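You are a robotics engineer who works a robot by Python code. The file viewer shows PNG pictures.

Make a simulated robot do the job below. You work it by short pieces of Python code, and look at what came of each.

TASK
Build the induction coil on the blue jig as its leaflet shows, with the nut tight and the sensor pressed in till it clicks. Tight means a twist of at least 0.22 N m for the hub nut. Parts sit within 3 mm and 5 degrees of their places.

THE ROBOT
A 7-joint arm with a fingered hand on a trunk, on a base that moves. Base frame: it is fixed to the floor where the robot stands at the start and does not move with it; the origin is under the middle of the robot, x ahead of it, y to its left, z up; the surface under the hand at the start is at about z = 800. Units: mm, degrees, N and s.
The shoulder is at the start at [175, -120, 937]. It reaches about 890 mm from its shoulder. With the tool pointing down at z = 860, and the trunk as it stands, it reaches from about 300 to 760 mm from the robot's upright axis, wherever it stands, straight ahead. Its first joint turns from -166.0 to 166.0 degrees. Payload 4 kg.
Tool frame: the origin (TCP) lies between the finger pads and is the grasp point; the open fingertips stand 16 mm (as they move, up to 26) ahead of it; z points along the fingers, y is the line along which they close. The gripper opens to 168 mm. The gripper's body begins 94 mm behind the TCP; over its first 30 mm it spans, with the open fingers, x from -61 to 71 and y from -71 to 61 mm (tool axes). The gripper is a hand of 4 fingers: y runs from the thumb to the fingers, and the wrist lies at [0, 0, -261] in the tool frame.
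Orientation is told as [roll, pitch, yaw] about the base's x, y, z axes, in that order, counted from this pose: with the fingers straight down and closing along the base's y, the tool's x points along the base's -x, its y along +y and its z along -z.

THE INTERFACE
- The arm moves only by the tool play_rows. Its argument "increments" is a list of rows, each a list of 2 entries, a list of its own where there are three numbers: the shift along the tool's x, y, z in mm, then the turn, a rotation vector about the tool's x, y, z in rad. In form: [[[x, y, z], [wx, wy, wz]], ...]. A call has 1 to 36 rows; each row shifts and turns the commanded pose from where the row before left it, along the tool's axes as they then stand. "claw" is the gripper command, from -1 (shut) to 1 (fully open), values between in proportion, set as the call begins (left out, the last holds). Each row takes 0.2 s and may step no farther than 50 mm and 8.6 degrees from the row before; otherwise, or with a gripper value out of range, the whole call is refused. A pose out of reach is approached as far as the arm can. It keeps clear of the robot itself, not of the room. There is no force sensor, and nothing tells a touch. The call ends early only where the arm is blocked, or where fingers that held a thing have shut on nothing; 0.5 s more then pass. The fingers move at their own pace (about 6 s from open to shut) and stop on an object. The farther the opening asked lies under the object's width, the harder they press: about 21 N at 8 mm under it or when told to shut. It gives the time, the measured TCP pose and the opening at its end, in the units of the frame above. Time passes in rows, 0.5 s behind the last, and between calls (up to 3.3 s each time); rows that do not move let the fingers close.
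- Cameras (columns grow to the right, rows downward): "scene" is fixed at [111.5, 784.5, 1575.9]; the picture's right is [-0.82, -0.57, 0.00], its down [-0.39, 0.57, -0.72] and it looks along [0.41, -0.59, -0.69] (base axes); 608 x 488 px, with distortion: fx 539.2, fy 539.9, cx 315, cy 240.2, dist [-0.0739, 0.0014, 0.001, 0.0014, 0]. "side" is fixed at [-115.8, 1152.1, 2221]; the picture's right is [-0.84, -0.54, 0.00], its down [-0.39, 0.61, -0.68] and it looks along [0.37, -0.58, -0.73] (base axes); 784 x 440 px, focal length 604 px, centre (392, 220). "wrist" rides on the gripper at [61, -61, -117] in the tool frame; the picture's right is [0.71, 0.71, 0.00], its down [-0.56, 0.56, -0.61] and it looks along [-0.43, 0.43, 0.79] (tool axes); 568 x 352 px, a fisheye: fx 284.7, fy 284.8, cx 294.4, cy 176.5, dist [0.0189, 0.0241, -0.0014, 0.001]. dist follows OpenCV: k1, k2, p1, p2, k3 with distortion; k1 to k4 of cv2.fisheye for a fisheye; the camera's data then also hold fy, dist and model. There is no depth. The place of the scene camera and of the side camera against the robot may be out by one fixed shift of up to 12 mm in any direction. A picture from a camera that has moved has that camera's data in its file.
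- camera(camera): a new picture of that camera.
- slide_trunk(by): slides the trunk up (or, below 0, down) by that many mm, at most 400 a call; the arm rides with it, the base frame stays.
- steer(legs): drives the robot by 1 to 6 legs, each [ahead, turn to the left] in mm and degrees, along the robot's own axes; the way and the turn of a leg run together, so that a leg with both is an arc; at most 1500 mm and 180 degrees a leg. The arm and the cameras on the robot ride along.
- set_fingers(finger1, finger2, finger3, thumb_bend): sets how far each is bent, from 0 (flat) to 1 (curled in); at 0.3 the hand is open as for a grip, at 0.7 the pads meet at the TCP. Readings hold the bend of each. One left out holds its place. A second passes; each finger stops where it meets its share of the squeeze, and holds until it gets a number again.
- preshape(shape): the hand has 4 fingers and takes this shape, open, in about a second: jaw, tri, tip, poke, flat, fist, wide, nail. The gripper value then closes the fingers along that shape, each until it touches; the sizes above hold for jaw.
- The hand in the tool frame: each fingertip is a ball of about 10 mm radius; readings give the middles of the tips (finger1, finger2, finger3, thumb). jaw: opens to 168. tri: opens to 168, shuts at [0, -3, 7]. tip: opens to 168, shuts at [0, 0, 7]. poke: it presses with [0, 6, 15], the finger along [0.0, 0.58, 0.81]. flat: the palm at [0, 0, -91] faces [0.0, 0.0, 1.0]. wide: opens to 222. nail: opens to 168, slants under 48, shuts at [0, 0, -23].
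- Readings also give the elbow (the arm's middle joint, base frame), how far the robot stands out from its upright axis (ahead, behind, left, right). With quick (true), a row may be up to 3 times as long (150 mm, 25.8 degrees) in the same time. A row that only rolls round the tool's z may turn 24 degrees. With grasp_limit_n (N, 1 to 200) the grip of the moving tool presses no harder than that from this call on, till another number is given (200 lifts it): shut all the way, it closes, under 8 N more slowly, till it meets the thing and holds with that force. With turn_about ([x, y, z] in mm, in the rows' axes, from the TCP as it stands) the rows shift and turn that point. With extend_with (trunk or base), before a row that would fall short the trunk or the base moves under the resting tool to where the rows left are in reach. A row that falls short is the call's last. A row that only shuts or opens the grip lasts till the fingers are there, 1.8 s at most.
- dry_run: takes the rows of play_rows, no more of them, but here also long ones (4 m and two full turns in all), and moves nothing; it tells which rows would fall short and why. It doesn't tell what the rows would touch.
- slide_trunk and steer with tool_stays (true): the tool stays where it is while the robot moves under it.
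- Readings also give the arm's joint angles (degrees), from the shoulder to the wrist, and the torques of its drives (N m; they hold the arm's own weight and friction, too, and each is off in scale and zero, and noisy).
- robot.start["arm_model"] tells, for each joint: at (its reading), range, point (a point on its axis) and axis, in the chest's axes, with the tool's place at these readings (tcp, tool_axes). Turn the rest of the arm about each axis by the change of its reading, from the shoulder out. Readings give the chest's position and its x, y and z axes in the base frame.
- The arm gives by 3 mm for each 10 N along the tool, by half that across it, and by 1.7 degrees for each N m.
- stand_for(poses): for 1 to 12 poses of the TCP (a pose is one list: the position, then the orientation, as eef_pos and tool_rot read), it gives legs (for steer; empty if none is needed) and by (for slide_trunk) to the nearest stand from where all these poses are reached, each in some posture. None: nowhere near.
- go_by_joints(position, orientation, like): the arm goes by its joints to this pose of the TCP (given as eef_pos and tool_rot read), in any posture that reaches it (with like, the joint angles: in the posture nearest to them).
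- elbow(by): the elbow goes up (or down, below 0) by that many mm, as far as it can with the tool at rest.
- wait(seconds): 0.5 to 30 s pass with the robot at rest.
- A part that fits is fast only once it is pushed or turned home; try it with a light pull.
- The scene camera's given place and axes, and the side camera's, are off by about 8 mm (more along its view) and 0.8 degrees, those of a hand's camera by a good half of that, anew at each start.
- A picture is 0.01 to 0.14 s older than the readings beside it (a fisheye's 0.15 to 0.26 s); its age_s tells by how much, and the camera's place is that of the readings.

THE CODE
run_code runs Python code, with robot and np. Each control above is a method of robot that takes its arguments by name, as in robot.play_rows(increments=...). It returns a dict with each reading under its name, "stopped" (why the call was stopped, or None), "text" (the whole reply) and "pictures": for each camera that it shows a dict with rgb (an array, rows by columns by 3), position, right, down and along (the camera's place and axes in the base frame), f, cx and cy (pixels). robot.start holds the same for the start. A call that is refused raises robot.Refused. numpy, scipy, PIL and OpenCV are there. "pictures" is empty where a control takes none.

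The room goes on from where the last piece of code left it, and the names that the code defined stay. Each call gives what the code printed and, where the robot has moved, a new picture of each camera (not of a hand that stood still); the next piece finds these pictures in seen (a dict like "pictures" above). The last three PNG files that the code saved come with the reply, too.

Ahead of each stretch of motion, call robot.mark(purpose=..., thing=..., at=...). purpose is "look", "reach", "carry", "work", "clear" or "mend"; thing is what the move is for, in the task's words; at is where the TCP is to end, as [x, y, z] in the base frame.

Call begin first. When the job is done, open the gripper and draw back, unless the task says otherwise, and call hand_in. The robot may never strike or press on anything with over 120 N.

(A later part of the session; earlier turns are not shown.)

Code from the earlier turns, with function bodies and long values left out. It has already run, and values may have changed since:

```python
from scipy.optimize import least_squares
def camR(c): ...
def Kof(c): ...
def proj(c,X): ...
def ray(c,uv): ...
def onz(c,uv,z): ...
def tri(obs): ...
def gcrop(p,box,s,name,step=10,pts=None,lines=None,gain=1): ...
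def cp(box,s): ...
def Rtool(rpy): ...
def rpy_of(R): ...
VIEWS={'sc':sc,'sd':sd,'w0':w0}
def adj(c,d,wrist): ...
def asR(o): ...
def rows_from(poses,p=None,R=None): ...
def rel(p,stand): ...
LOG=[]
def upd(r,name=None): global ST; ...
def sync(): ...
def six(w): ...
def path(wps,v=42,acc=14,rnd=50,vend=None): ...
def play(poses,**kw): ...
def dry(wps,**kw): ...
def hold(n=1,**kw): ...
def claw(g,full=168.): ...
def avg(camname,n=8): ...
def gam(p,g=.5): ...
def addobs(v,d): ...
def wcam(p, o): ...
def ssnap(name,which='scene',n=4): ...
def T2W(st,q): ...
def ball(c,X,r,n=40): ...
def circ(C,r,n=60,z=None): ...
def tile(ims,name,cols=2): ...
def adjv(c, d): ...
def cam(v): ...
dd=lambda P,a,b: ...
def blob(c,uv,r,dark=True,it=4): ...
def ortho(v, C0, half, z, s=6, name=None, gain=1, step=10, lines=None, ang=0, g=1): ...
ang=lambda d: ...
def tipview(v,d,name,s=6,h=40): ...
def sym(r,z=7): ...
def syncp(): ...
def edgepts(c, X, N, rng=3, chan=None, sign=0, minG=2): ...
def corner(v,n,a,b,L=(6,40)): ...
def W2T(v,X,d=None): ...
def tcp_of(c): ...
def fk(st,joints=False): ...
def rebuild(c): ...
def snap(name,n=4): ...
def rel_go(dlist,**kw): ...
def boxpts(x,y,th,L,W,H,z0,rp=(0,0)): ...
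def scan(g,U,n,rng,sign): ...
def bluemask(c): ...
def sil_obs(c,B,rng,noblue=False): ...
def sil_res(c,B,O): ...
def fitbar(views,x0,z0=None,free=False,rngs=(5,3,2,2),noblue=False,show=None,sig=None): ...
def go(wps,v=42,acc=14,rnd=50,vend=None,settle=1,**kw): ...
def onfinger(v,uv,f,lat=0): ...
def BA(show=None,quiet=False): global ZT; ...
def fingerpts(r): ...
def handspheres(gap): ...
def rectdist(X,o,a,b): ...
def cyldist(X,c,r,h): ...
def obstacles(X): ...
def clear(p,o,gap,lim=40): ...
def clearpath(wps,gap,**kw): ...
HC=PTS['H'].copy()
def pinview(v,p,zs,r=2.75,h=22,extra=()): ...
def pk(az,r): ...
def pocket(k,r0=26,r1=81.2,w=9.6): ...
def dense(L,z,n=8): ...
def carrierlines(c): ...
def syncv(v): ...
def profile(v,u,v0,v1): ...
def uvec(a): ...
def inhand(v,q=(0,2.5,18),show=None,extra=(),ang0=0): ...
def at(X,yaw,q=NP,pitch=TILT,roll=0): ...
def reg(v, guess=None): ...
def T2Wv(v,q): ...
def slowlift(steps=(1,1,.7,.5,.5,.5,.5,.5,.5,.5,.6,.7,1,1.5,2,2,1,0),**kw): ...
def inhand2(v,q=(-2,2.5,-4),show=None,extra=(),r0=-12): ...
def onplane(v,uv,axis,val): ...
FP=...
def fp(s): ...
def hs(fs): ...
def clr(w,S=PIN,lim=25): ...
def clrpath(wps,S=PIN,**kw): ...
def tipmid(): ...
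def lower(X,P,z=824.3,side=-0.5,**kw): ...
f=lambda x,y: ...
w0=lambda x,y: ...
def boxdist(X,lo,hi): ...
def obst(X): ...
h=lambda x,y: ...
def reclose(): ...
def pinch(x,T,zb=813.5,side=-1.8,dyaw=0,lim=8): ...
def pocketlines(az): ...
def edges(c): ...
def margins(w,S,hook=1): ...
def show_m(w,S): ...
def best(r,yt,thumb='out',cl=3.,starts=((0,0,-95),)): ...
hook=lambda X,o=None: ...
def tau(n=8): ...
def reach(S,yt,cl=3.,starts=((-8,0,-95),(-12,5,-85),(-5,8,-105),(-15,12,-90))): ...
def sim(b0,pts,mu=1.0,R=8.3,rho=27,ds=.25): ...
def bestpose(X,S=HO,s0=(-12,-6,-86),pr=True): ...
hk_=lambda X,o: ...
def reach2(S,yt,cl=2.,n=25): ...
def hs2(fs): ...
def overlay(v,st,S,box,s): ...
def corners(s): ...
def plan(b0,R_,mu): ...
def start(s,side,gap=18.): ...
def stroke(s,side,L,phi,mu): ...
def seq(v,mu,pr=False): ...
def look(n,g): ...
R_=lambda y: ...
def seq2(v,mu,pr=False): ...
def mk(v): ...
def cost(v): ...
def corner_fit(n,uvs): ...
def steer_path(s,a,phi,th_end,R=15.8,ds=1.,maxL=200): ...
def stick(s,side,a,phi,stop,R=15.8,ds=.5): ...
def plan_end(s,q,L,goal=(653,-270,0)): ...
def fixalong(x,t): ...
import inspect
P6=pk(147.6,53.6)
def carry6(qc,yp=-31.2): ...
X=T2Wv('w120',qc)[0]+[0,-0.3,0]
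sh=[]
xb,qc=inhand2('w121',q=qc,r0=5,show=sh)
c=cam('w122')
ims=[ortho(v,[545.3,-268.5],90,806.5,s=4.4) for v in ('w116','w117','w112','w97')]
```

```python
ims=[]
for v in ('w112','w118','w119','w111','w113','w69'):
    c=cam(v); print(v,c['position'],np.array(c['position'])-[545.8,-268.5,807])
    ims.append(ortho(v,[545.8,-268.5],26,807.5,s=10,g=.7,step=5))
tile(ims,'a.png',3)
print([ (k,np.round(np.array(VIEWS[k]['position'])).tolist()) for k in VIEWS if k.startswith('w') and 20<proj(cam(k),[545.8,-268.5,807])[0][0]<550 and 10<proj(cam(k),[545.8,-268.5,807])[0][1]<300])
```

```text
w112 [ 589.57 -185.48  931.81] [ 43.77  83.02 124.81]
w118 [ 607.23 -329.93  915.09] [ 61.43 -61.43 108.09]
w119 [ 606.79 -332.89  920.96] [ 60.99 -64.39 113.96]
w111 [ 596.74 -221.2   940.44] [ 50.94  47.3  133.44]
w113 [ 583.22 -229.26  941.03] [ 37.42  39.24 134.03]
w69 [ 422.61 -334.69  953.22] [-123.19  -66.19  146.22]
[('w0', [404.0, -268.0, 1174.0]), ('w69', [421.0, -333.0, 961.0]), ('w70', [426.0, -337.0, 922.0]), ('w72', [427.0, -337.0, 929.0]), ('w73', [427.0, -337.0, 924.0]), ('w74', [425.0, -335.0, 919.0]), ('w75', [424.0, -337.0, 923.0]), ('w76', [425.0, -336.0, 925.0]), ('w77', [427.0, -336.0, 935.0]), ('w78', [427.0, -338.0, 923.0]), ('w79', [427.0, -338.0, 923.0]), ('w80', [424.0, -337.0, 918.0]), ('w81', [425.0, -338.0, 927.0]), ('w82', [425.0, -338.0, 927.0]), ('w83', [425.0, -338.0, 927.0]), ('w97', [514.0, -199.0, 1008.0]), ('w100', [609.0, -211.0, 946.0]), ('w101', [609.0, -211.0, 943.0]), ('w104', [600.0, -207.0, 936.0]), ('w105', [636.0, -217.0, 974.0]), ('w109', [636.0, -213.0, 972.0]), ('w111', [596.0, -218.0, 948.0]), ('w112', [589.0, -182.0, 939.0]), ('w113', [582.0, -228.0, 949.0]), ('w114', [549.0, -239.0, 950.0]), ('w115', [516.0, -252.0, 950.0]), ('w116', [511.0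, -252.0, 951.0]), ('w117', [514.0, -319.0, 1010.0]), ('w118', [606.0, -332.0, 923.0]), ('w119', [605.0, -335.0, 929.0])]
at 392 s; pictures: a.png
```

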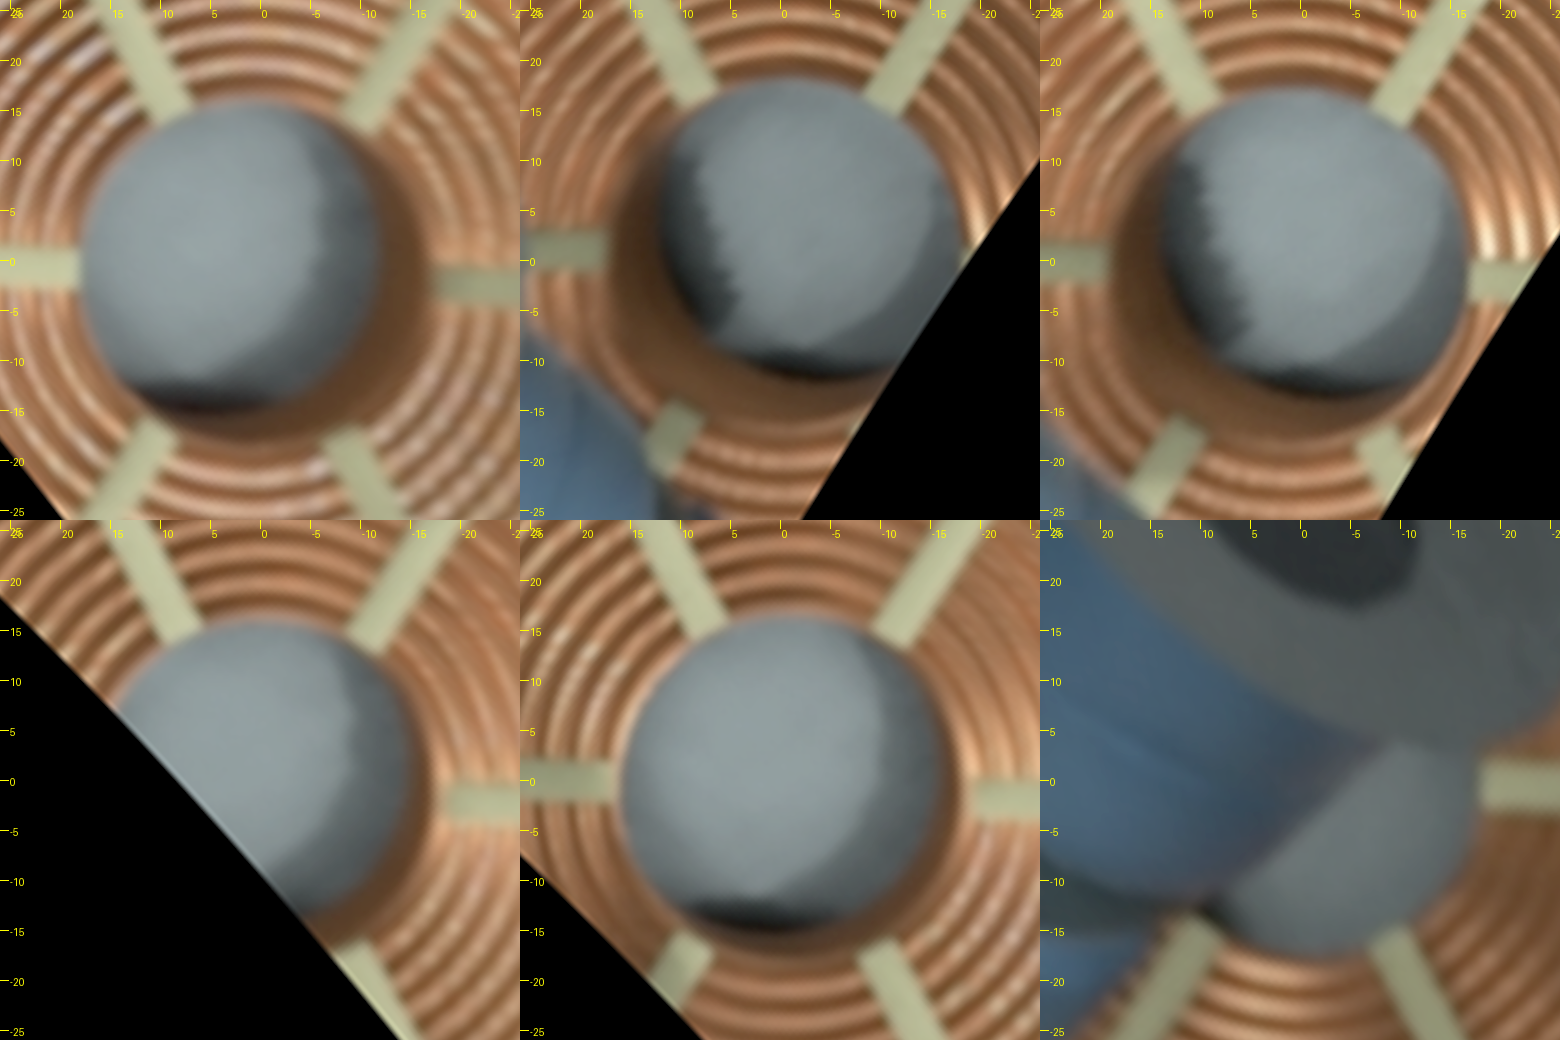

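```python
import types
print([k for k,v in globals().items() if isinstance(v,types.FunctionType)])
print(FP); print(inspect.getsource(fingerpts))
for r_ in (94,86,60,30): print(r_,[np.round(a,1) for a in fingerpts(r_)])
for L in LOG:
    if 303<L['time_s']<363: print(L['time_s'],L['eef_pos'],L['tool_rot'],L['fingertips'][1],L['joint torques'])
```

```text
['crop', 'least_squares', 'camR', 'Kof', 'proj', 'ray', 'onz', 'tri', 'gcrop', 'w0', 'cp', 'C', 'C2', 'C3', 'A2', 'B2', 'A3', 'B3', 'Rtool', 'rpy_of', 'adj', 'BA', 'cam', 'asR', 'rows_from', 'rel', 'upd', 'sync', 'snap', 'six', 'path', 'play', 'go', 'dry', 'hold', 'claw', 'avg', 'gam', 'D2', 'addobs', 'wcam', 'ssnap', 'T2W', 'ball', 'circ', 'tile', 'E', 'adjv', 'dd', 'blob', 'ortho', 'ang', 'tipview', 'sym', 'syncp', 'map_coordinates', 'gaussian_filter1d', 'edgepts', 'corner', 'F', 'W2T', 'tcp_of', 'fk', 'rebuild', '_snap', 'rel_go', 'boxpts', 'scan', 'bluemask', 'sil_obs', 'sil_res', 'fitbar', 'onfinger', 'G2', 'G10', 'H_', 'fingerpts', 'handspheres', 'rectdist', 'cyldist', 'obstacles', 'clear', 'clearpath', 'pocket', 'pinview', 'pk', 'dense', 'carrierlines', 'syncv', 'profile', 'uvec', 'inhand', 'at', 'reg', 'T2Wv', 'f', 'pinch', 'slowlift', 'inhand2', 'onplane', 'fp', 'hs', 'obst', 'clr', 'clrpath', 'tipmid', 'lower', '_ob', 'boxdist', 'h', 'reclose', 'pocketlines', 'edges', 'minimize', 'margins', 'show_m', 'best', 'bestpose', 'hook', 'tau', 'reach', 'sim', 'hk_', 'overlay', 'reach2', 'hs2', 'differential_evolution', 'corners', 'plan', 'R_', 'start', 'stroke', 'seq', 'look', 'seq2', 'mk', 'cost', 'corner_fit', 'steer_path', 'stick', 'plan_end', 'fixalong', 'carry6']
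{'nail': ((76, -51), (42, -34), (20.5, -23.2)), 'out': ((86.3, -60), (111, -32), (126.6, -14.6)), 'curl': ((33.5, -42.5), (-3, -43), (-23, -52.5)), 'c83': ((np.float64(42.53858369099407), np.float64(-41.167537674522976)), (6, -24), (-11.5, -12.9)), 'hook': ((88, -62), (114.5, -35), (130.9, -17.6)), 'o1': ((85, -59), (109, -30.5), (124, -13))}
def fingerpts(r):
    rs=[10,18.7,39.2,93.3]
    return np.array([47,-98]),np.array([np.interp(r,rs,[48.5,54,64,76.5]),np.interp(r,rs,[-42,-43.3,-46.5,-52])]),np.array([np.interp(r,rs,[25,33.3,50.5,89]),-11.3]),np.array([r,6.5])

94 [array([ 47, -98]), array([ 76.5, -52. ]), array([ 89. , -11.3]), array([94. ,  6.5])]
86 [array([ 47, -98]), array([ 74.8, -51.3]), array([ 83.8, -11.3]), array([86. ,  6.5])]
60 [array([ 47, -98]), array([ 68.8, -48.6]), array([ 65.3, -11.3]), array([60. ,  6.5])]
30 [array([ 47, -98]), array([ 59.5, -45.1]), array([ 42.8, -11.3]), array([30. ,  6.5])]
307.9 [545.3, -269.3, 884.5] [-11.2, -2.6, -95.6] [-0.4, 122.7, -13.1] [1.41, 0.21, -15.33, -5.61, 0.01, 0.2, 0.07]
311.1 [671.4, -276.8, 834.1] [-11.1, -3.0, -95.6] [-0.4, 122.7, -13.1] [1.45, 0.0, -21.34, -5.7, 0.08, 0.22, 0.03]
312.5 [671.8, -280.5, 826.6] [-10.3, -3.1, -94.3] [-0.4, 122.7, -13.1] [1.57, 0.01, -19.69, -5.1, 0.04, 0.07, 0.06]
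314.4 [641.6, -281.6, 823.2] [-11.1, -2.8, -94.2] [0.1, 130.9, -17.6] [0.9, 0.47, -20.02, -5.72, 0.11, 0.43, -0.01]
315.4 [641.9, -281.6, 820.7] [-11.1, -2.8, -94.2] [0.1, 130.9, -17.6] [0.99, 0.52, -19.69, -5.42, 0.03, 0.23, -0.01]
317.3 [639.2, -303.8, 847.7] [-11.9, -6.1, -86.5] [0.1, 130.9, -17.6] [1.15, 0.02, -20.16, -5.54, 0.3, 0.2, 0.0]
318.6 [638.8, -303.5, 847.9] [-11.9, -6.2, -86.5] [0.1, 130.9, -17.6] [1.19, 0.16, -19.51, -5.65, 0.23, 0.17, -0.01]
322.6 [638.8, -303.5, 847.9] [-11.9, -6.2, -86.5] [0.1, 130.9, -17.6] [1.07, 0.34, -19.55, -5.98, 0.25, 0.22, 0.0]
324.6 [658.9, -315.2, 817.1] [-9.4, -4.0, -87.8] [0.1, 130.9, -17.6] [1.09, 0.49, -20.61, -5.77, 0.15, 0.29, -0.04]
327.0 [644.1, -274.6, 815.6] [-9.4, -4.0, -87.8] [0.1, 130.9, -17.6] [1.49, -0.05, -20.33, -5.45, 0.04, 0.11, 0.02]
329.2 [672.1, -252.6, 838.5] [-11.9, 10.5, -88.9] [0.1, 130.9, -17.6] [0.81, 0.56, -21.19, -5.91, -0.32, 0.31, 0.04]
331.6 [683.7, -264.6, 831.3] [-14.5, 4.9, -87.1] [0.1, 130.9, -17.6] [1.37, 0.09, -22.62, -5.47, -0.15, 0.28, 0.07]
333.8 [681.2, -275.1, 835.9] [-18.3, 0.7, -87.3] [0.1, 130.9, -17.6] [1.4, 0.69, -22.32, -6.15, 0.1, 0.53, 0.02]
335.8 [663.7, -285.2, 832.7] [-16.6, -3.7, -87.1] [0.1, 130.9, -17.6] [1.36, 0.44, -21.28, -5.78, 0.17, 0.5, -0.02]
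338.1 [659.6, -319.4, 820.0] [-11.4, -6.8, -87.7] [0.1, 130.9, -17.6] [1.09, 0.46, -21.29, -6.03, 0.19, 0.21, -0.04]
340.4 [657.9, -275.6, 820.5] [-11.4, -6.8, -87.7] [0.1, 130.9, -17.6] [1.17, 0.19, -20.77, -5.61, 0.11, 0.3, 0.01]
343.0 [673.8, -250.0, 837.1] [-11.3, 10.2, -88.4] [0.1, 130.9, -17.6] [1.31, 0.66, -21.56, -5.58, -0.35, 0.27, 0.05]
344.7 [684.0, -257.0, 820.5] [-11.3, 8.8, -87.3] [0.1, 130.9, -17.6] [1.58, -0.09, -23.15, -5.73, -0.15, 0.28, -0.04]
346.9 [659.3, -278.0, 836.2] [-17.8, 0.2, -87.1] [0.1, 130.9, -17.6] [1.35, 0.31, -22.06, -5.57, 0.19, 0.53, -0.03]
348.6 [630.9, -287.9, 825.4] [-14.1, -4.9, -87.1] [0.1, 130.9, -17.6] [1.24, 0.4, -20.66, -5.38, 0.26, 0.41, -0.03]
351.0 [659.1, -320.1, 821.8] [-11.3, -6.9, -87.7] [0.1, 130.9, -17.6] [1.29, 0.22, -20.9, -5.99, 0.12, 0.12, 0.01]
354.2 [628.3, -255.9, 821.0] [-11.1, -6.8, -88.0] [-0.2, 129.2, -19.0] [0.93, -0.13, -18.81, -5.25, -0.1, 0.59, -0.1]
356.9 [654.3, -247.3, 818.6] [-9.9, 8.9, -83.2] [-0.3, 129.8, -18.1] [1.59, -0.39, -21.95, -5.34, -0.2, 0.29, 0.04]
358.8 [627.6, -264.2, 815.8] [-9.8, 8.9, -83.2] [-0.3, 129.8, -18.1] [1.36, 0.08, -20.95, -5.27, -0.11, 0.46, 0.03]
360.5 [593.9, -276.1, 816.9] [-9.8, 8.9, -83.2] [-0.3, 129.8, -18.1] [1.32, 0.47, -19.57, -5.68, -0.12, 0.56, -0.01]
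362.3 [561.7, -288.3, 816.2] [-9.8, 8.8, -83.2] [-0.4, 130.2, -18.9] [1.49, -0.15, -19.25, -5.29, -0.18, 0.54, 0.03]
at 392 s; pictures: none, as the robot has not moved
```

```python
robot.mark(purpose='clear',thing='ferrite bar',at=[520.0,185.0,900.0])
go([[495,232,865,-1,4.5,-32],[520,185,900,0,0,-47.4]],v=30,acc=9,rnd=22,settle=0,grasp_limit_n=200)
robot.mark(purpose='reach',thing='coil',at=[545.8,-268.5,817.0])
upd(robot.preshape(shape='jaw'))
snap('w123'); ssnap('sc123'); reg('w123')
ortho('w123',HC[:2],110,823.5,s=5,name='a.png',g=.75,lines=[L for k in range(6) for L in pocketlines(27.6+60*k)])
```

```text
t 393.7 stopped None pos [521.4, 185.0, 903.2] rot [0.2, -0.2, -47.4] gap 127.9 | cmd [520. 185. 900.] [  0.    0.  -47.4]
  tips [[127.8, 0.0, -15.8], [-0.1, 57.3, 3.6], [24.1, -0.2, -52.3], [-0.1, -62.0, 6.8]] bend [0.0, 0.47, 1.0, 0.45]
  q [54.7, -119.1, 17.4, 98.6, 0.3, 63.9, 17.6] tau [0.84, 0.25, -16.79, -6.82, -0.02, 0.06, -0.02] chest [182.0, -7.1, 1016.6] [184.5, -6.2, -3.7]
t 394.6 stopped None pos [521.3, 185.1, 903.1] rot [0.1, -0.1, -47.6] gap 167.4 | cmd [520. 185. 900.] [  0.    0.  -47.4]
  tips [[94.0, -0.5, 5.8], [0.3, 92.6, 7.4], [-84.3, -0.2, 9.5], [-0.4, -93.9, 7.6]] bend [0.29, 0.3, 0.34, 0.3]
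  q [54.6, -119.1, 17.4, 98.6, 0.4, 63.9, 17.9] tau [1.29, 0.42, -17.26, -6.44, 0.02, -0.01, 0.03] chest [181.9, -7.2, 1016.6] [184.5, -6.2, -3.7]
w123 pose [520.36 184.95 902.77] [  0.14  -0.16 -47.61] minus cmd [ 0.36 -0.05  2.77]
reg w123 [-0.38 -1.05  0.  ]
at 395 s; pictures: scene, wrist, side, a.png
```

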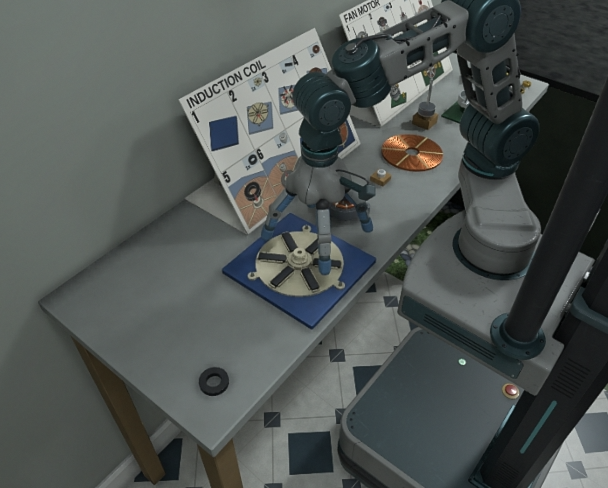

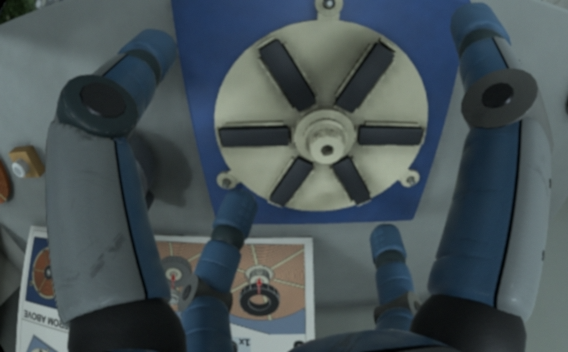

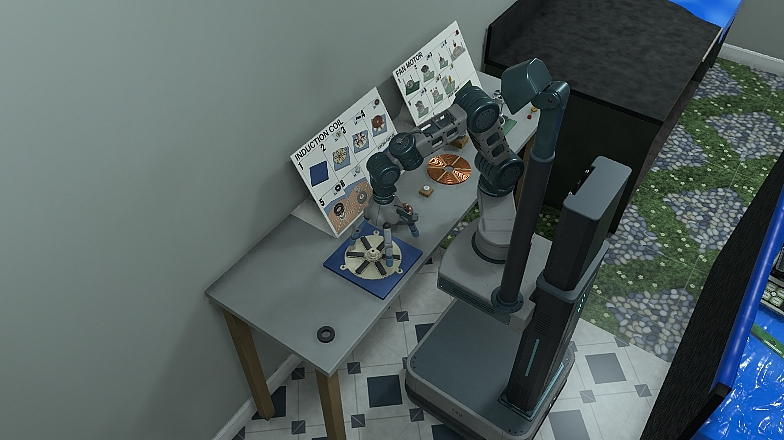

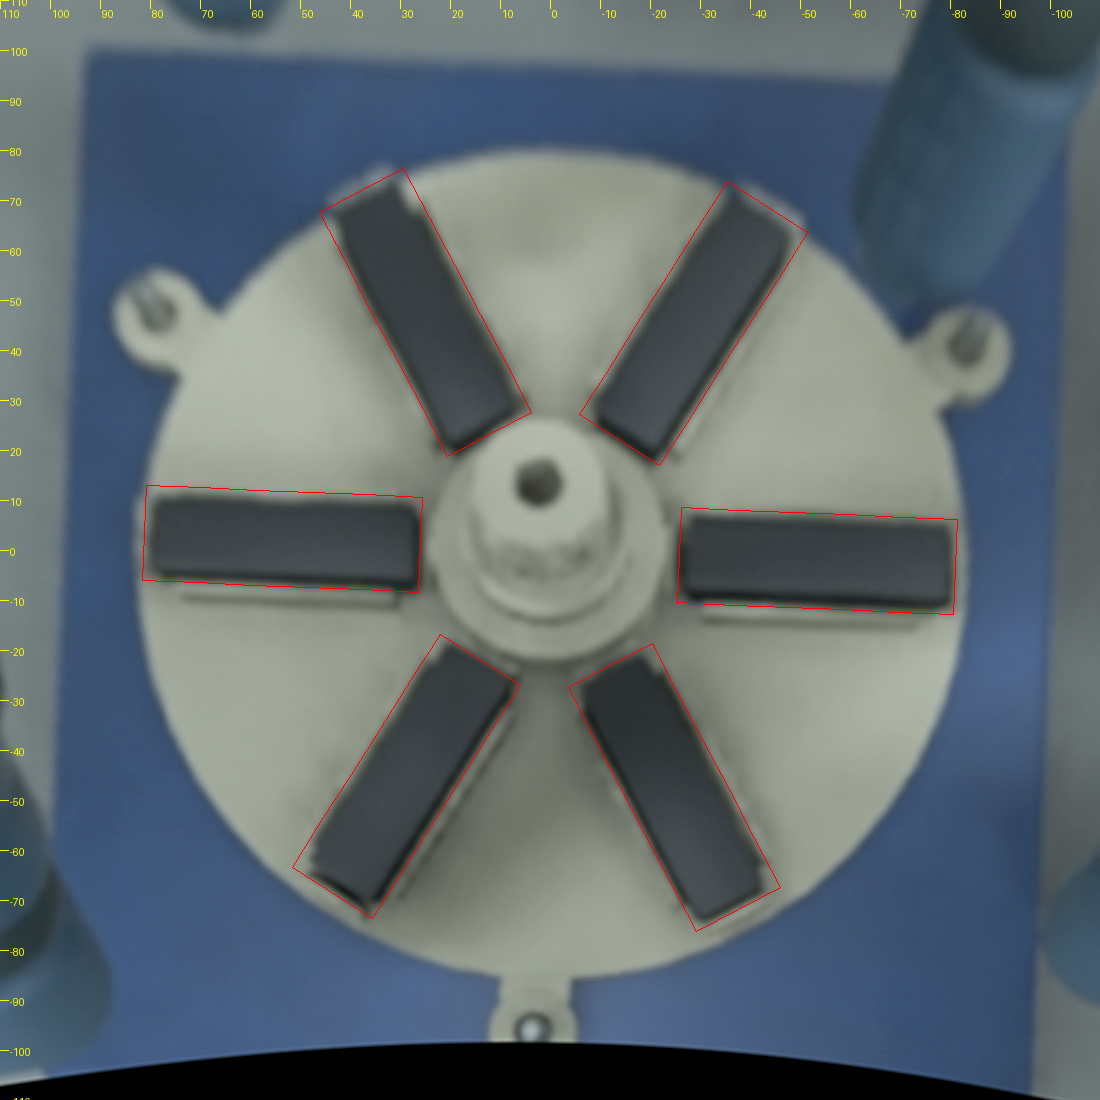

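```python
for k in range(6):
    az=27.6+60*k; P=pk(az,53.6); x=fitbar(['w123']+(['w122'] if k==2 else []),[P[0],P[1],az],z0=817.5,sig=[100,100,100,.02,.02,.02,.02,.02,.02],rngs=(3,2,2)); print('   ',az,x[:2]-P[:2],x[2]-az)
JAW=hs2([94]*4)
W=[[535,-60,892,0,0,-47.4],[546,-262,880,0,0,-47.4],[547.2,-268.3,823,0,0,-47.4]]
print(clrpath(W,JAW,rnd=[60,35])); dry(W,rnd=[60,35])
```

```text
['w123'] [592.37 231.95  27.37  52.    15.05   6.   817.5    0.     0.  ] n [60] med 0.3488234004023359
    27.6 [0.24 1.2 ] -0.23217668690187665
['w123'] [548.04 259.69  87.37  52.    15.03   5.99 817.5    0.    -0.  ] n [106] med 0.3128904176936212
    87.6 [1.17 0.23] -0.2302385430733267
['w123', 'w122'] [498.95 235.53 147.9   52.    15.07   6.01 817.5    0.    -0.  ] n [107, 28] med 0.49827327167991387
    147.6 [-0.42  0.9 ] 0.3036041083999521
['w123'] [496.37 181.83 207.63  52.    15.05   6.   817.5   -0.     0.  ] n [79] med 0.11837516188499869
    207.6 [-0.76  0.76] 0.03368428875614882
['w123'] [543.76 151.15 267.7   52.    15.04   6.   817.5   -0.     0.  ] n [102] med 0.11366518260092069
    267.6 [ 1.38 -1.2 ] 0.10310312045027104
['w123'] [590.83 177.35 327.13  52.    15.06   6.   817.5    0.     0.  ] n [91] med 0.3083815329989662
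    327.6 [0.95 0.16] -0.4663360494412814
{}
16 every row is in reach
fingertips at the last pose, as now bent (base frame): [[482.0, -199.0, 818.0], [615.0, -206.0, 817.0], [603.0, -331.0, 814.0], [477.0, -331.0, 817.0]]
at 395 s; pictures: scene, wrist, side
```

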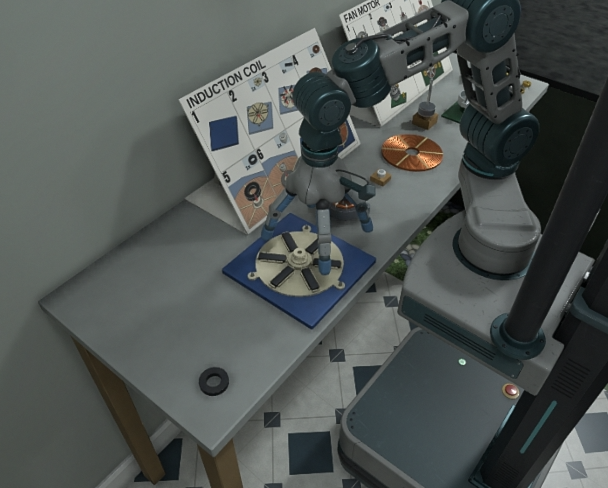

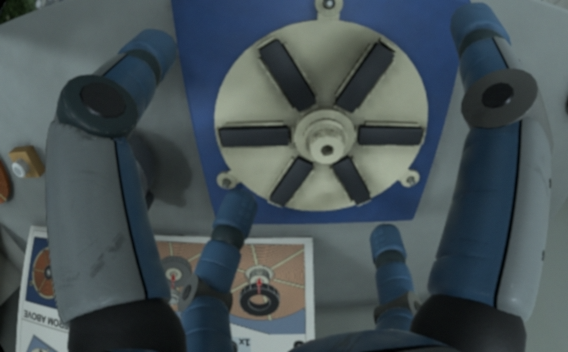

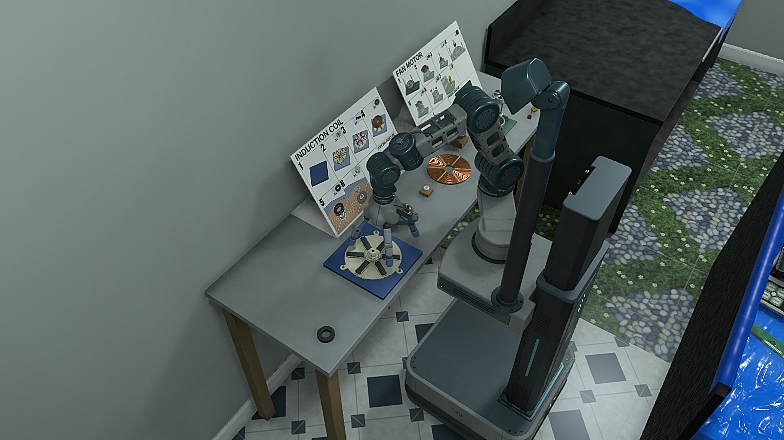

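```python
go(W,v=44,acc=12,vend=7,rnd=[60,35],settle=1)
snap('w124'); st=VIEWS['w124']['st']; T=T2W(st,st['fingertips']); print(T,T.mean(0))
ortho('w124',[545.8,-268.5],110,808,s=5,name='a.png',g=.75,lines=[circ([545.8,-268.5,808],76),circ([545.8,-268.5,808],17.3)])
```

```text
t 398.2 stopped None pos [546.5, -267.6, 823.7] rot [0.1, -0.1, -47.6] gap 167.8 | cmd [ 547.2 -268.3  823. ] [  0.    0.  -47.4]
  tips [[92.3, 0.0, 6.7], [0.1, 94.5, 7.7], [-92.9, 0.6, 6.8], [-0.2, -93.4, 7.4]] bend [0.3, 0.3, 0.3, 0.3]
  q [91.6, -78.9, 15.0, 119.5, -0.1, 45.3, -58.8] tau [1.77, 0.22, -15.43, -5.28, 0.04, -0.13, -0.02] chest [182.0, -7.3, 1016.2] [184.5, -6.2, -3.7]
w124 pose [ 545.88 -268.04  823.93] [  0.16  -0.15 -47.63] minus cmd [-1.32  0.26  0.93]
[[ 483.71 -199.85  816.99]
 [ 615.66 -204.28  816.5 ]
 [ 608.96 -336.27  817.38]
 [ 477.04 -331.13  816.27]] [ 546.34 -267.88  816.79]
at 398 s; pictures: scene, wrist, side, a.png
```

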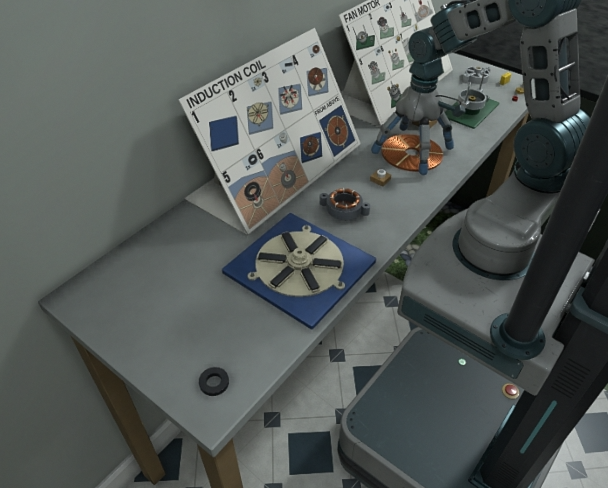

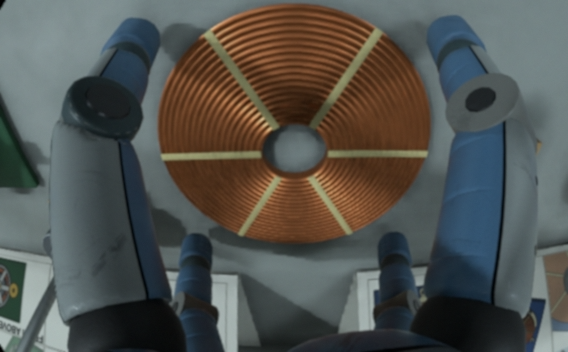

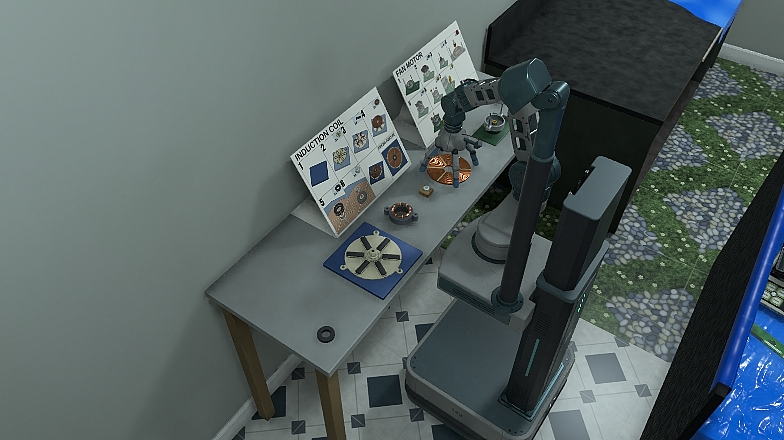

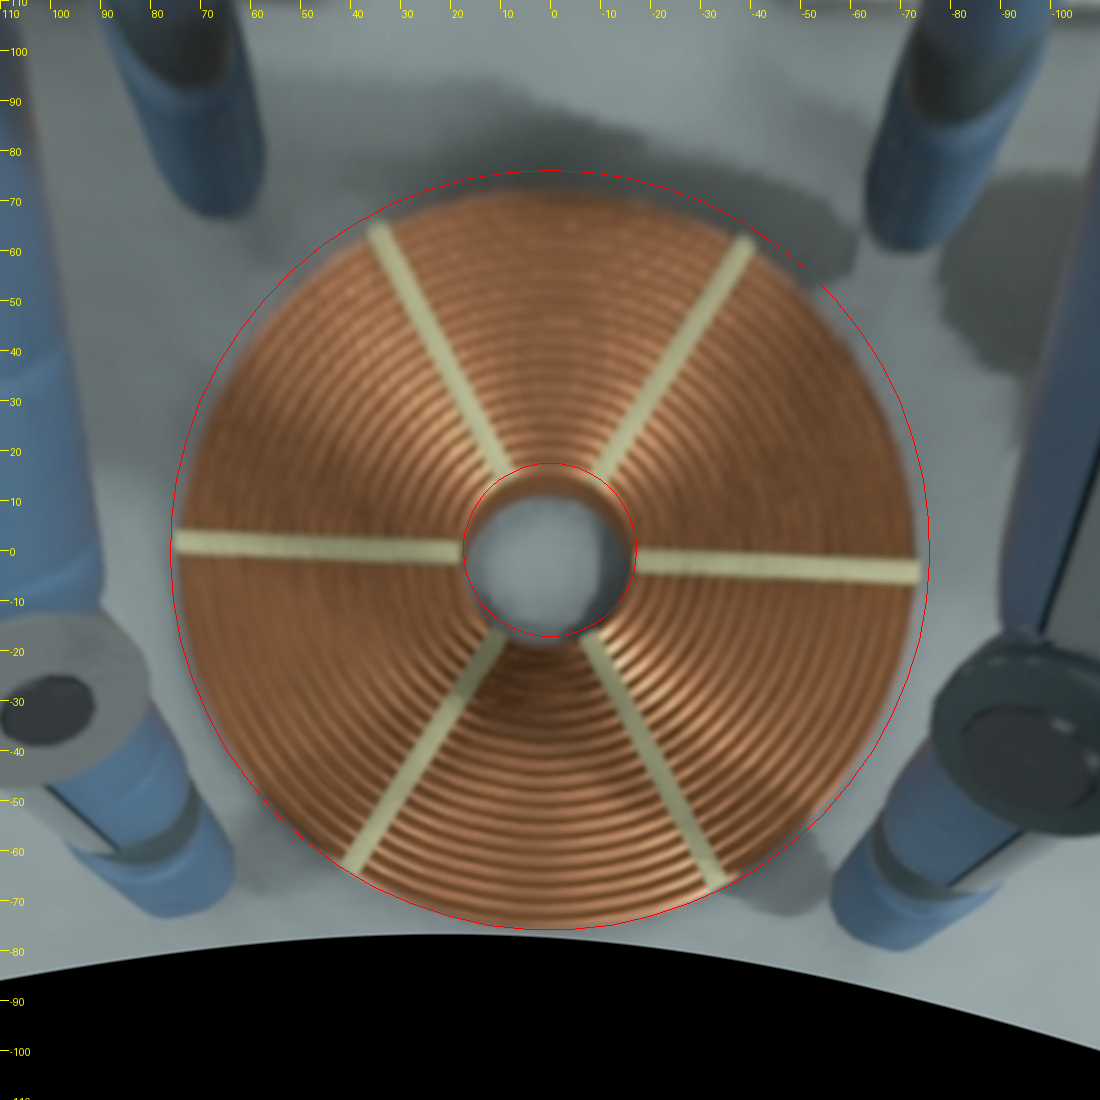

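```python
from scipy.spatial.transform import Rotation as Rot
AZ=np.radians(np.arange(0,360,3.)); UN=np.c_[np.cos(AZ),np.sin(AZ),0*AZ]
def coilfit(v,x0,free=(0,1,2),show=False,rngs=(4,2,2),inner=True):
    # x: cx,cy,ztop,rollx,rolly,R,r,t
    c=cam(v); x=np.array(x0,float); free=list(free); cp_=np.array(c['position'])
    def pts(x):
        R=Rot.from_rotvec(np.radians([x[3],x[4],0])).as_matrix(); U=UN@R.T; n=R[:,2]
        O=x[:3]+U*x[5]; vis=((cp_-O)*U).sum(1)>0; O=O-np.outer(vis,n)*x[7]
        I=x[:3]+U*x[6]; vis=((cp_-I)*-U).sum(1)>0; I=I-np.outer(vis,n)*x[7]
        return (np.r_[O,I],np.r_[U,-U]) if inner else (O,U)
    for rng in rngs:
        X,N=pts(x); E,n,G=edgepts(c,X,N,rng,chan=[1,0,-1],sign=-1); ok=G>4
        def res(p):
            y=x.copy(); y[free]=p; return (((proj(c,pts(y)[0])-E)*n).sum(1))[ok]/.3
        s=least_squares(res,x[free],loss='cauchy'); x[free]=s.x
    print(v,x,ok.sum(),np.median(np.abs(s.fun))*.3, 'in tool',W2T(v,x[:3]) if v[0]=='w' else '')
    if show: gcrop(gam(c,.8),(140,0,450,270),4,'a.png',step=0,pts=E[ok],lines=[proj(c,pts(x)[0][:120])])
    return x
for v in ('w124','w112','w116','w117','w118','w119','w113'):
    xc_=coilfit(v,[545.5,-268,806.8,0,0,75,17,6],free=(0,1,5,6,7))
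```

```text
w124 [ 544.7  -267.98  806.8     0.      0.     74.54   17.15    5.81] 240 0.19515373880431844 in tool [ 0.88 -0.88 17.13]
w112 [ 544.38 -268.01  806.8     0.      0.     75.54   17.2     5.54] 196 0.18487305038442187 in tool [ -7.13 -80.22  31.67]
w116 [ 545.53 -268.5   806.8     0.      0.     76.45   17.52    2.82] 198 0.19838910879153657 in tool [18.81 -4.96 14.98]
w117 [ 545.86 -269.22  806.8     0.      0.     75.65   17.23    2.32] 197 0.21831707204346634 in tool [ 3.62 -7.79 80.47]
w118 [ 546.45 -269.1   806.8     0.      0.     75.29   17.15    5.61] 137 0.18945996727840056 in tool [104.39   4.85   4.91]
w119 [ 545.11 -267.55  806.8     0.      0.     76.85   17.53    5.8 ] 163 0.2939325183184844 in tool [103.18  10.96  10.4 ]
w113 [ 544.74 -270.01  806.8     0.      0.     75.3    17.35    6.54] 175 0.21181247337515322 in tool [  2.01 -79.65  23.67]
at 398 s; pictures: none, as the robot has not moved
```

```python
for L in LOG:
    if 20<L['time_s']<135: print(L['time_s'],L['shape'],L['finger_gap'],L['eef_pos'],L['tool_rot'],L['fingertips'],L['joint torques'][2:4])
c=cam('w124'); st=VIEWS['w124']['st']; T=T2W(st,st['fingertips']); ims=[]
def ballline(c,X,r):
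    d=X-np.array(c['position']); d/=np.linalg.norm(d); a=np.cross(d,[0,0,1.]); a/=np.linalg.norm(a); b=np.cross(d,a)
    return proj(c,X+r*(np.outer(np.cos(AZ),a)+np.outer(np.sin(AZ),b)))
for t in T:
    u=proj(c,t)[0].astype(int); ims.append(gcrop(gam(c,.6),(u[0]-40,u[1]-35,u[0]+40,u[1]+45),6,None,step=0,lines=[ballline(c,t,10)]))
tile(ims,'a.png')
```

```text
[-16.65, -5.76]
55.5 fingers 5.1 [681.5, 257.9, 841.6] [0.0, -0.1, -68.3] [[7.7, 0.1, 5.3], [0.3, 17.9, 6.3], [-8.4, 0.0, 5.2], [0.6, -18.2, 6.7]] [-16.58, -5.85]
56.7 fingers 13.1 [681.5, 257.9, 841.6] [0.0, -0.1, -68.3] [[20.8, -0.3, 10.0], [0.3, 17.9, 6.3], [2.6, 0.1, -0.1], [0.6, -18.2, 6.7]] [-16.21, -6.12]
58.0 fingers 28.5 [681.5, 257.9, 841.6] [0.0, -0.1, -68.3] [[38.5, 0.1, 14.3], [0.3, 17.9, 6.3], [14.6, 0.4, -10.4], [0.6, -18.2, 6.7]] [-16.31, -5.65]
58.5 fingers 34.8 [681.5, 257.9, 841.6] [0.0, -0.1, -68.3] [[46.2, 0.5, 14.7], [0.3, 17.9, 6.3], [17.3, 0.3, -12.3], [0.6, -18.2, 6.7]] [-16.48, -5.78]
59.2 fingers 47.7 [681.5, 257.9, 841.6] [0.0, -0.1, -68.3] [[58.5, -0.2, 14.9], [0.3, 17.9, 6.3], [18.8, 0.1, -15.9], [0.6, -18.2, 6.7]] [-16.65, -6.09]
60.5 fingers 69.3 [681.5, 257.9, 841.6] [0.0, -0.1, -68.3] [[83.5, 0.1, 11.1], [-0.1, 12.6, 6.6], [22.1, 0.3, -24.6], [-0.8, -10.4, 6.6]] [-16.43, -5.83]
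61.5 fingers 88.0 [681.5, 257.9, 841.6] [0.0, -0.1, -68.3] [[102.0, -0.3, 2.5], [-0.1, 12.6, 6.6], [23.0, 0.1, -29.5], [-0.8, -10.4, 6.6]] [-16.47, -5.76]
63.4 fingers 104.7 [678.9, 258.1, 822.5] [0.1, -0.2, -68.3] [[117.8, 0.7, -7.8], [0.1, 11.7, 5.5], [24.6, 0.1, -43.5], [-0.8, -10.4, 6.6]] [-15.5, -5.04]
64.9 fingers 104.6 [698.0, 266.5, 821.2] [-0.1, -0.1, -68.3] [[117.8, 0.7, -7.8], [0.3, 14.8, 8.7], [23.5, -0.2, -51.7], [0.0, -10.2, 6.1]] [-16.7, -5.92]
65.6 fingers 104.9 [696.4, 266.8, 826.2] [0.0, -0.1, -68.3] [[117.8, 0.7, -7.8], [0.0, 11.6, 6.2], [24.0, 0.3, -52.3], [0.0, -12.9, 8.1]] [-17.52, -6.17]
66.9 fingers 105.4 [696.5, 266.8, 826.3] [0.0, -0.1, -68.3] [[117.8, 0.7, -7.8], [-0.4, 17.0, 6.6], [24.0, 0.3, -52.3], [0.1, -19.2, 6.8]] [-17.88, -5.84]
68.6 fingers 105.7 [694.0, 278.0, 817.5] [0.0, -0.1, -67.5] [[117.8, 0.7, -7.8], [0.3, 21.8, 7.1], [24.0, 0.3, -52.3], [0.5, -22.0, 6.6]] [-17.22, -5.39]
69.5 fingers 105.4 [693.9, 278.0, 817.4] [0.0, -0.1, -67.5] [[117.8, 0.7, -7.8], [0.9, 20.0, 6.9], [24.0, 0.3, -52.3], [0.1, -19.5, 7.1]] [-17.44, -5.59]
71.0 fingers 105.4 [693.8, 278.0, 817.3] [0.0, -0.1, -67.5] [[117.8, 0.7, -7.8], [-0.6, 20.5, 6.7], [24.0, 0.3, -52.3], [0.1, -19.5, 7.1]] [-17.52, -5.63]
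71.4 fingers 105.4 [693.8, 278.0, 817.4] [0.0, -0.1, -67.5] [[117.8, 0.7, -7.8], [-0.6, 20.5, 6.7], [24.0, 0.3, -52.3], [0.1, -19.5, 7.1]] [-18.25, -5.62]
72.7 fingers 104.7 [693.6, 277.1, 817.7] [-0.1, -0.1, -67.5] [[117.8, 0.7, -7.8], [-0.4, 17.6, 7.6], [24.0, 0.3, -52.3], [-0.2, -11.9, 7.7]] [-17.07, -5.81]
73.8 fingers 104.3 [692.3, 277.8, 827.9] [0.0, -0.2, -67.5] [[117.8, 0.7, -7.8], [-0.3, 15.9, 7.4], [24.0, 0.3, -52.3], [-0.1, -9.5, 7.3]] [-17.59, -6.01]
76.1 fingers 104.3 [706.2, 345.2, 820.8] [0.0, -0.2, -67.5] [[117.8, 0.7, -7.8], [-0.3, 15.4, 7.7], [24.0, 0.3, -52.3], [-0.1, -9.5, 7.3]] [-18.82, -6.03]
77.2 fingers 104.3 [704.8, 346.4, 848.9] [0.0, -0.1, -67.5] [[117.8, 0.7, -7.8], [0.4, 14.8, 6.0], [24.0, 0.3, -52.3], [-0.1, -9.5, 7.3]] [-21.01, -6.31]
78.1 nail 168.1 [704.6, 346.3, 849.0] [0.0, -0.2, -67.5] [[124.4, -0.1, -13.4], [-0.1, 88.1, 9.2], [-118.2, -0.4, -7.9], [0.0, -91.4, 7.4]] [-20.35, -6.5]
80.9 nail 25.5 [704.6, 346.4, 848.9] [0.0, -0.2, -67.5] [[123.2, -1.0, -13.6], [0.1, 21.7, -23.9], [-124.5, 0.0, -13.4], [0.2, -20.4, -22.6]] [-20.5, -6.44]
82.2 fingers 113.0 [704.6, 346.4, 848.9] [0.0, -0.2, -67.5] [[126.5, 0.1, -15.2], [-1.1, 21.9, -23.0], [-89.7, 0.6, 7.9], [-0.4, -22.3, -22.7]] [-20.73, -6.47]
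83.2 fingers 113.0 [704.6, 346.4, 848.9] [0.0, -0.2, -67.5] [[126.5, 0.1, -15.2], [-1.1, 21.9, -23.0], [-51.6, 0.4, 14.8], [-0.4, -22.3, -22.7]] [-20.43, -6.65]
87.7 fingers 113.0 [704.6, 346.4, 848.9] [0.0, -0.2, -67.5] [[126.5, 0.1, -15.2], [-1.1, 21.9, -23.0], [23.7, -0.1, -47.4], [-0.4, -22.3, -22.7]] [-20.28, -6.29]
88.6 nail 28.9 [704.6, 346.4, 848.9] [0.0, -0.2, -67.5] [[124.2, -0.3, -12.9], [0.0, 24.1, -22.9], [-120.2, -0.3, -9.1], [0.3, -24.3, -23.1]] [-20.48, -6.33]
89.5 nail 63.5 [704.6, 346.4, 848.9] [0.0, -0.2, -67.5] [[124.2, -0.3, -12.9], [-0.2, 41.8, -2.9], [-124.3, 0.0, -13.2], [0.0, -41.7, -3.8]] [-20.6, -6.31]
90.8 fingers 118.0 [704.6, 346.4, 848.9] [0.0, -0.2, -67.5] [[125.4, 0.2, -15.3], [-0.2, 41.8, -2.9], [-89.3, -0.8, 9.3], [0.0, -41.7, -3.8]] [-20.36, -6.41]
95.8 fingers 118.0 [704.6, 346.4, 848.9] [0.0, -0.2, -67.5] [[125.4, 0.2, -15.3], [-0.2, 41.8, -2.9], [23.2, 0.6, -29.7], [0.0, -41.7, -3.8]] [-20.63, -6.32]
97.1 fingers 118.0 [706.7, 347.0, 834.8] [0.0, -0.3, -68.0] [[125.4, 0.2, -15.3], [-0.2, 41.8, -2.9], [23.8, 1.0, -38.6], [0.0, -41.7, -3.8]] [-21.2, -6.05]
98.4 fingers 116.0 [706.7, 346.8, 834.9] [0.0, -0.3, -68.0] [[125.4, 0.2, -15.3], [0.1, 28.7, -6.5], [23.2, 0.0, -46.5], [0.7, -31.5, 2.0]] [-20.89, -6.06]
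99.1 fingers 114.9 [706.7, 346.8, 834.9] [0.0, -0.3, -68.0] [[125.4, 0.2, -15.3], [0.8, 23.8, -9.4], [23.1, -0.1, -46.9], [0.1, -27.0, 2.7]] [-20.73, -6.42]
100.1 fingers 113.9 [706.7, 346.8, 834.9] [0.0, -0.3, -68.0] [[125.4, 0.2, -15.3], [0.0, 19.8, -10.8], [25.0, 0.1, -49.1], [0.2, -23.8, 0.7]] [-20.75, -6.11]
101.4 nail 23.9 [706.7, 346.8, 834.9] [0.0, -0.3, -68.0] [[122.0, 0.6, -11.6], [-0.2, 18.9, -25.1], [-122.5, -0.4, -11.9], [0.5, -21.5, -23.4]] [-20.69, -6.21]
102.7 fingers 116.1 [706.7, 346.8, 834.9] [0.0, -0.3, -68.0] [[128.9, 0.4, -17.9], [0.0, 20.8, -24.8], [-85.0, 0.3, 10.3], [-0.4, -21.1, -23.3]] [-20.67, -6.11]
107.2 fingers 116.1 [706.7, 346.8, 834.9] [0.0, -0.3, -68.0] [[128.9, 0.4, -17.9], [0.0, 20.8, -24.8], [23.9, 0.6, -38.8], [-0.4, -21.1, -23.3]] [-20.9, -6.31]
109.5 fingers 116.1 [705.6, 347.9, 796.3] [0.0, 7.2, -68.1] [[128.9, 0.4, -17.9], [0.0, 20.8, -24.8], [22.8, 0.3, -52.8], [-0.4, -21.1, -23.3]] [-21.3, -5.64]
110.9 fingers 117.4 [703.8, 349.5, 789.1] [0.0, 7.2, -68.1] [[130.7, 0.1, -20.4], [0.0, 20.8, -24.8], [22.8, 0.3, -52.8], [-0.4, -21.1, -23.3]] [-20.63, -6.17]
112.1 fingers 116.3 [702.9, 349.5, 793.1] [0.1, 7.2, -68.1] [[130.7, 0.1, -20.4], [-0.2, 16.6, -19.9], [22.8, 0.3, -52.8], [0.6, -12.1, -19.3]] [-18.01, -4.88]
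112.6 fingers 116.5 [703.4, 349.3, 792.7] [0.1, 7.2, -68.1] [[130.7, 0.1, -20.4], [0.6, 16.7, -18.9], [22.8, 0.3, -52.8], [0.5, -10.1, -17.9]] [-16.74, -5.37]
113.6 fingers 116.5 [703.7, 348.5, 803.0] [0.0, 7.2, -68.1] [[130.7, 0.1, -20.4], [-0.6, 16.2, -18.8], [22.8, 0.3, -52.8], [0.5, -10.1, -17.9]] [-20.75, -6.32]
118.5 fingers 116.5 [582.8, 175.5, 822.7] [0.0, 7.4, -32.7] [[130.7, 0.1, -20.4], [-0.6, 16.2, -18.8], [22.8, 0.3, -52.8], [0.5, -10.1, -17.9]] [-11.59, -5.04]
119.4 fingers 116.5 [585.8, 176.4, 817.2] [0.0, 7.3, -32.7] [[130.7, 0.1, -20.4], [-0.3, 14.4, -18.9], [22.8, 0.3, -52.8], [0.5, -10.1, -17.9]] [-10.94, -5.1]
119.8 fingers 116.5 [585.2, 177.4, 816.0] [0.0, 7.4, -32.7] [[130.7, 0.1, -20.4], [-0.3, 16.5, -19.4], [22.8, 0.3, -52.8], [0.5, -10.1, -17.9]] [-11.09, -4.78]
121.1 fingers 116.7 [585.2, 177.2, 816.2] [0.0, 7.4, -32.7] [[130.7, 0.1, -20.4], [0.5, 17.5, -17.2], [22.8, 0.3, -52.8], [0.2, -16.3, -14.4]] [-11.41, -4.78]
122.4 fingers 125.7 [585.3, 176.7, 877.9] [-0.1, 7.3, -32.8] [[126.6, 0.3, -14.6], [0.2, 40.7, -4.0], [22.8, 0.3, -52.8], [-0.8, -58.2, 7.1]] [-9.71, -5.97]
123.7 fingers 127.2 [585.4, 176.9, 877.7] [0.0, 7.4, -32.7] [[126.6, 0.3, -14.6], [0.3, 52.0, 4.4], [22.8, 0.3, -52.8], [0.3, -61.8, 5.8]] [-10.05, -5.9]
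127.4 fingers 127.2 [770.0, 272.3, 841.9] [-3.8, 0.0, -88.0] [[126.6, 0.3, -14.6], [0.4, 86.1, 8.3], [22.8, 0.3, -52.8], [0.3, -61.8, 5.8]] [-22.14, -5.98]
128.9 fingers 127.2 [771.5, 273.4, 825.6] [-3.8, 0.0, -88.0] [[126.6, 0.3, -14.6], [0.2, 94.1, 6.8], [22.8, 0.3, -52.8], [0.3, -61.8, 5.8]] [-22.15, -5.93]
129.8 fingers 117.6 [771.4, 273.3, 825.7] [-3.8, 0.0, -88.0] [[126.6, 0.3, -14.6], [0.2, 94.1, 6.8], [22.8, 0.3, -52.8], [-1.1, -32.2, 7.3]] [-22.12, -6.4]
132.0 fingers 116.2 [741.4, 271.8, 825.0] [-3.8, 0.0, -88.0] [[126.6, 0.3, -14.6], [0.2, 94.1, 6.8], [22.8, 0.3, -52.8], [-0.7, -27.0, 7.3]] [-20.51, -6.32]
134.1 fingers 116.2 [703.7, 272.8, 824.0] [-3.8, 0.0, -88.0] [[126.6, 0.3, -14.6], [0.2, 94.1, 6.8], [22.8, 0.3, -52.8], [-0.7, -27.0, 7.3]] [-19.22, -5.66]
at 398 s; pictures: a.png
```

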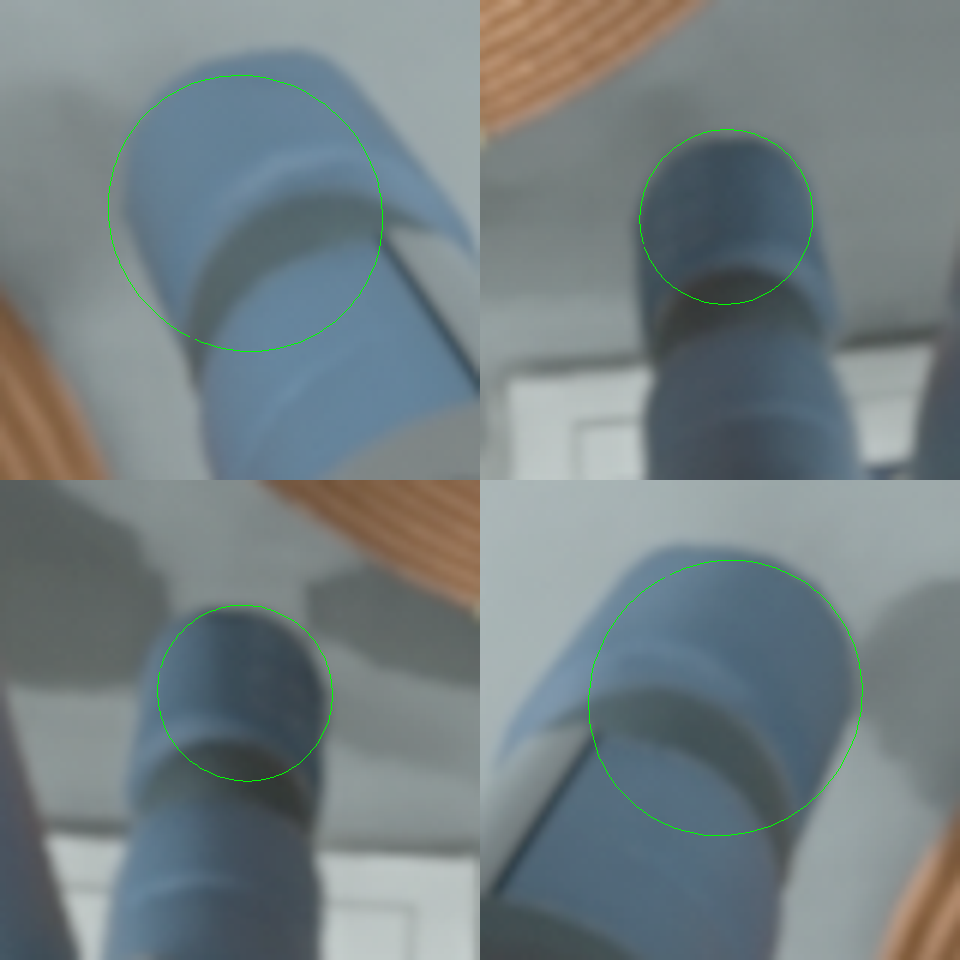

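```python
robot.mark(purpose='reach',thing='coil',at=[545.0,-268.0,817.5])
rel_go([[-1.0,0,-10.5,0]],v=4,acc=2,settle=0,claw=claw(160),grasp_limit_n=10)
hold(3,claw=claw(139),grasp_limit_n=10)
snap('w125',2); xa=coilfit('w125',[544.7,-268,806.8,0,0,75.5,17.3,5.9],free=(0,1,2,3,4))
```

```text
t 399.6 stopped None pos [545.1, -268.2, 818.1] rot [0.1, -0.1, -47.6] gap 163.7 | cmd [ 546.2 -268.3  812.5] [  0.    0.  -47.4]
  tips [[83.5, 0.6, 9.8], [0.4, 82.8, 9.6], [-84.7, 0.5, 9.7], [-0.5, -83.7, 10.2]] bend [0.35, 0.35, 0.34, 0.31]
  q [91.5, -78.9, 15.8, 120.1, -0.1, 43.9, -58.8] tau [1.29, 0.51, -9.07, -2.15, -0.02, 0.61, -0.02] chest [181.7, -7.1, 1016.4] [184.6, -6.2, -3.7]
t 400.4 stopped None pos [545.1, -268.3, 818.2] rot [0.2, -0.1, -47.6] gap 164.3 | cmd [ 546.2 -268.3  812.5] [  0.    0.  -47.4]
  tips [[83.5, 0.6, 9.8], [0.4, 82.8, 9.6], [-84.7, 0.5, 9.7], [-0.5, -83.7, 10.2]] bend [0.35, 0.35, 0.34, 0.31]
  q [91.6, -78.9, 15.8, 120.0, -0.2, 43.9, -58.8] tau [1.64, 0.21, -9.34, -1.9, 0.02, 0.47, -0.01] chest [181.7, -7.1, 1016.3] [184.5, -6.2, -3.7]
w125 pose [ 545.09 -268.19  818.11] [  0.3   -0.15 -47.59] minus cmd [-1.11  0.11  5.61]
w125 [ 545.22 -268.64  807.37    0.13    0.08   75.5    17.3     5.9 ] 238 0.2189237366702782 in tool [-0.39 -0.27 10.74]
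at 400 s; pictures: scene, wrist, side
```

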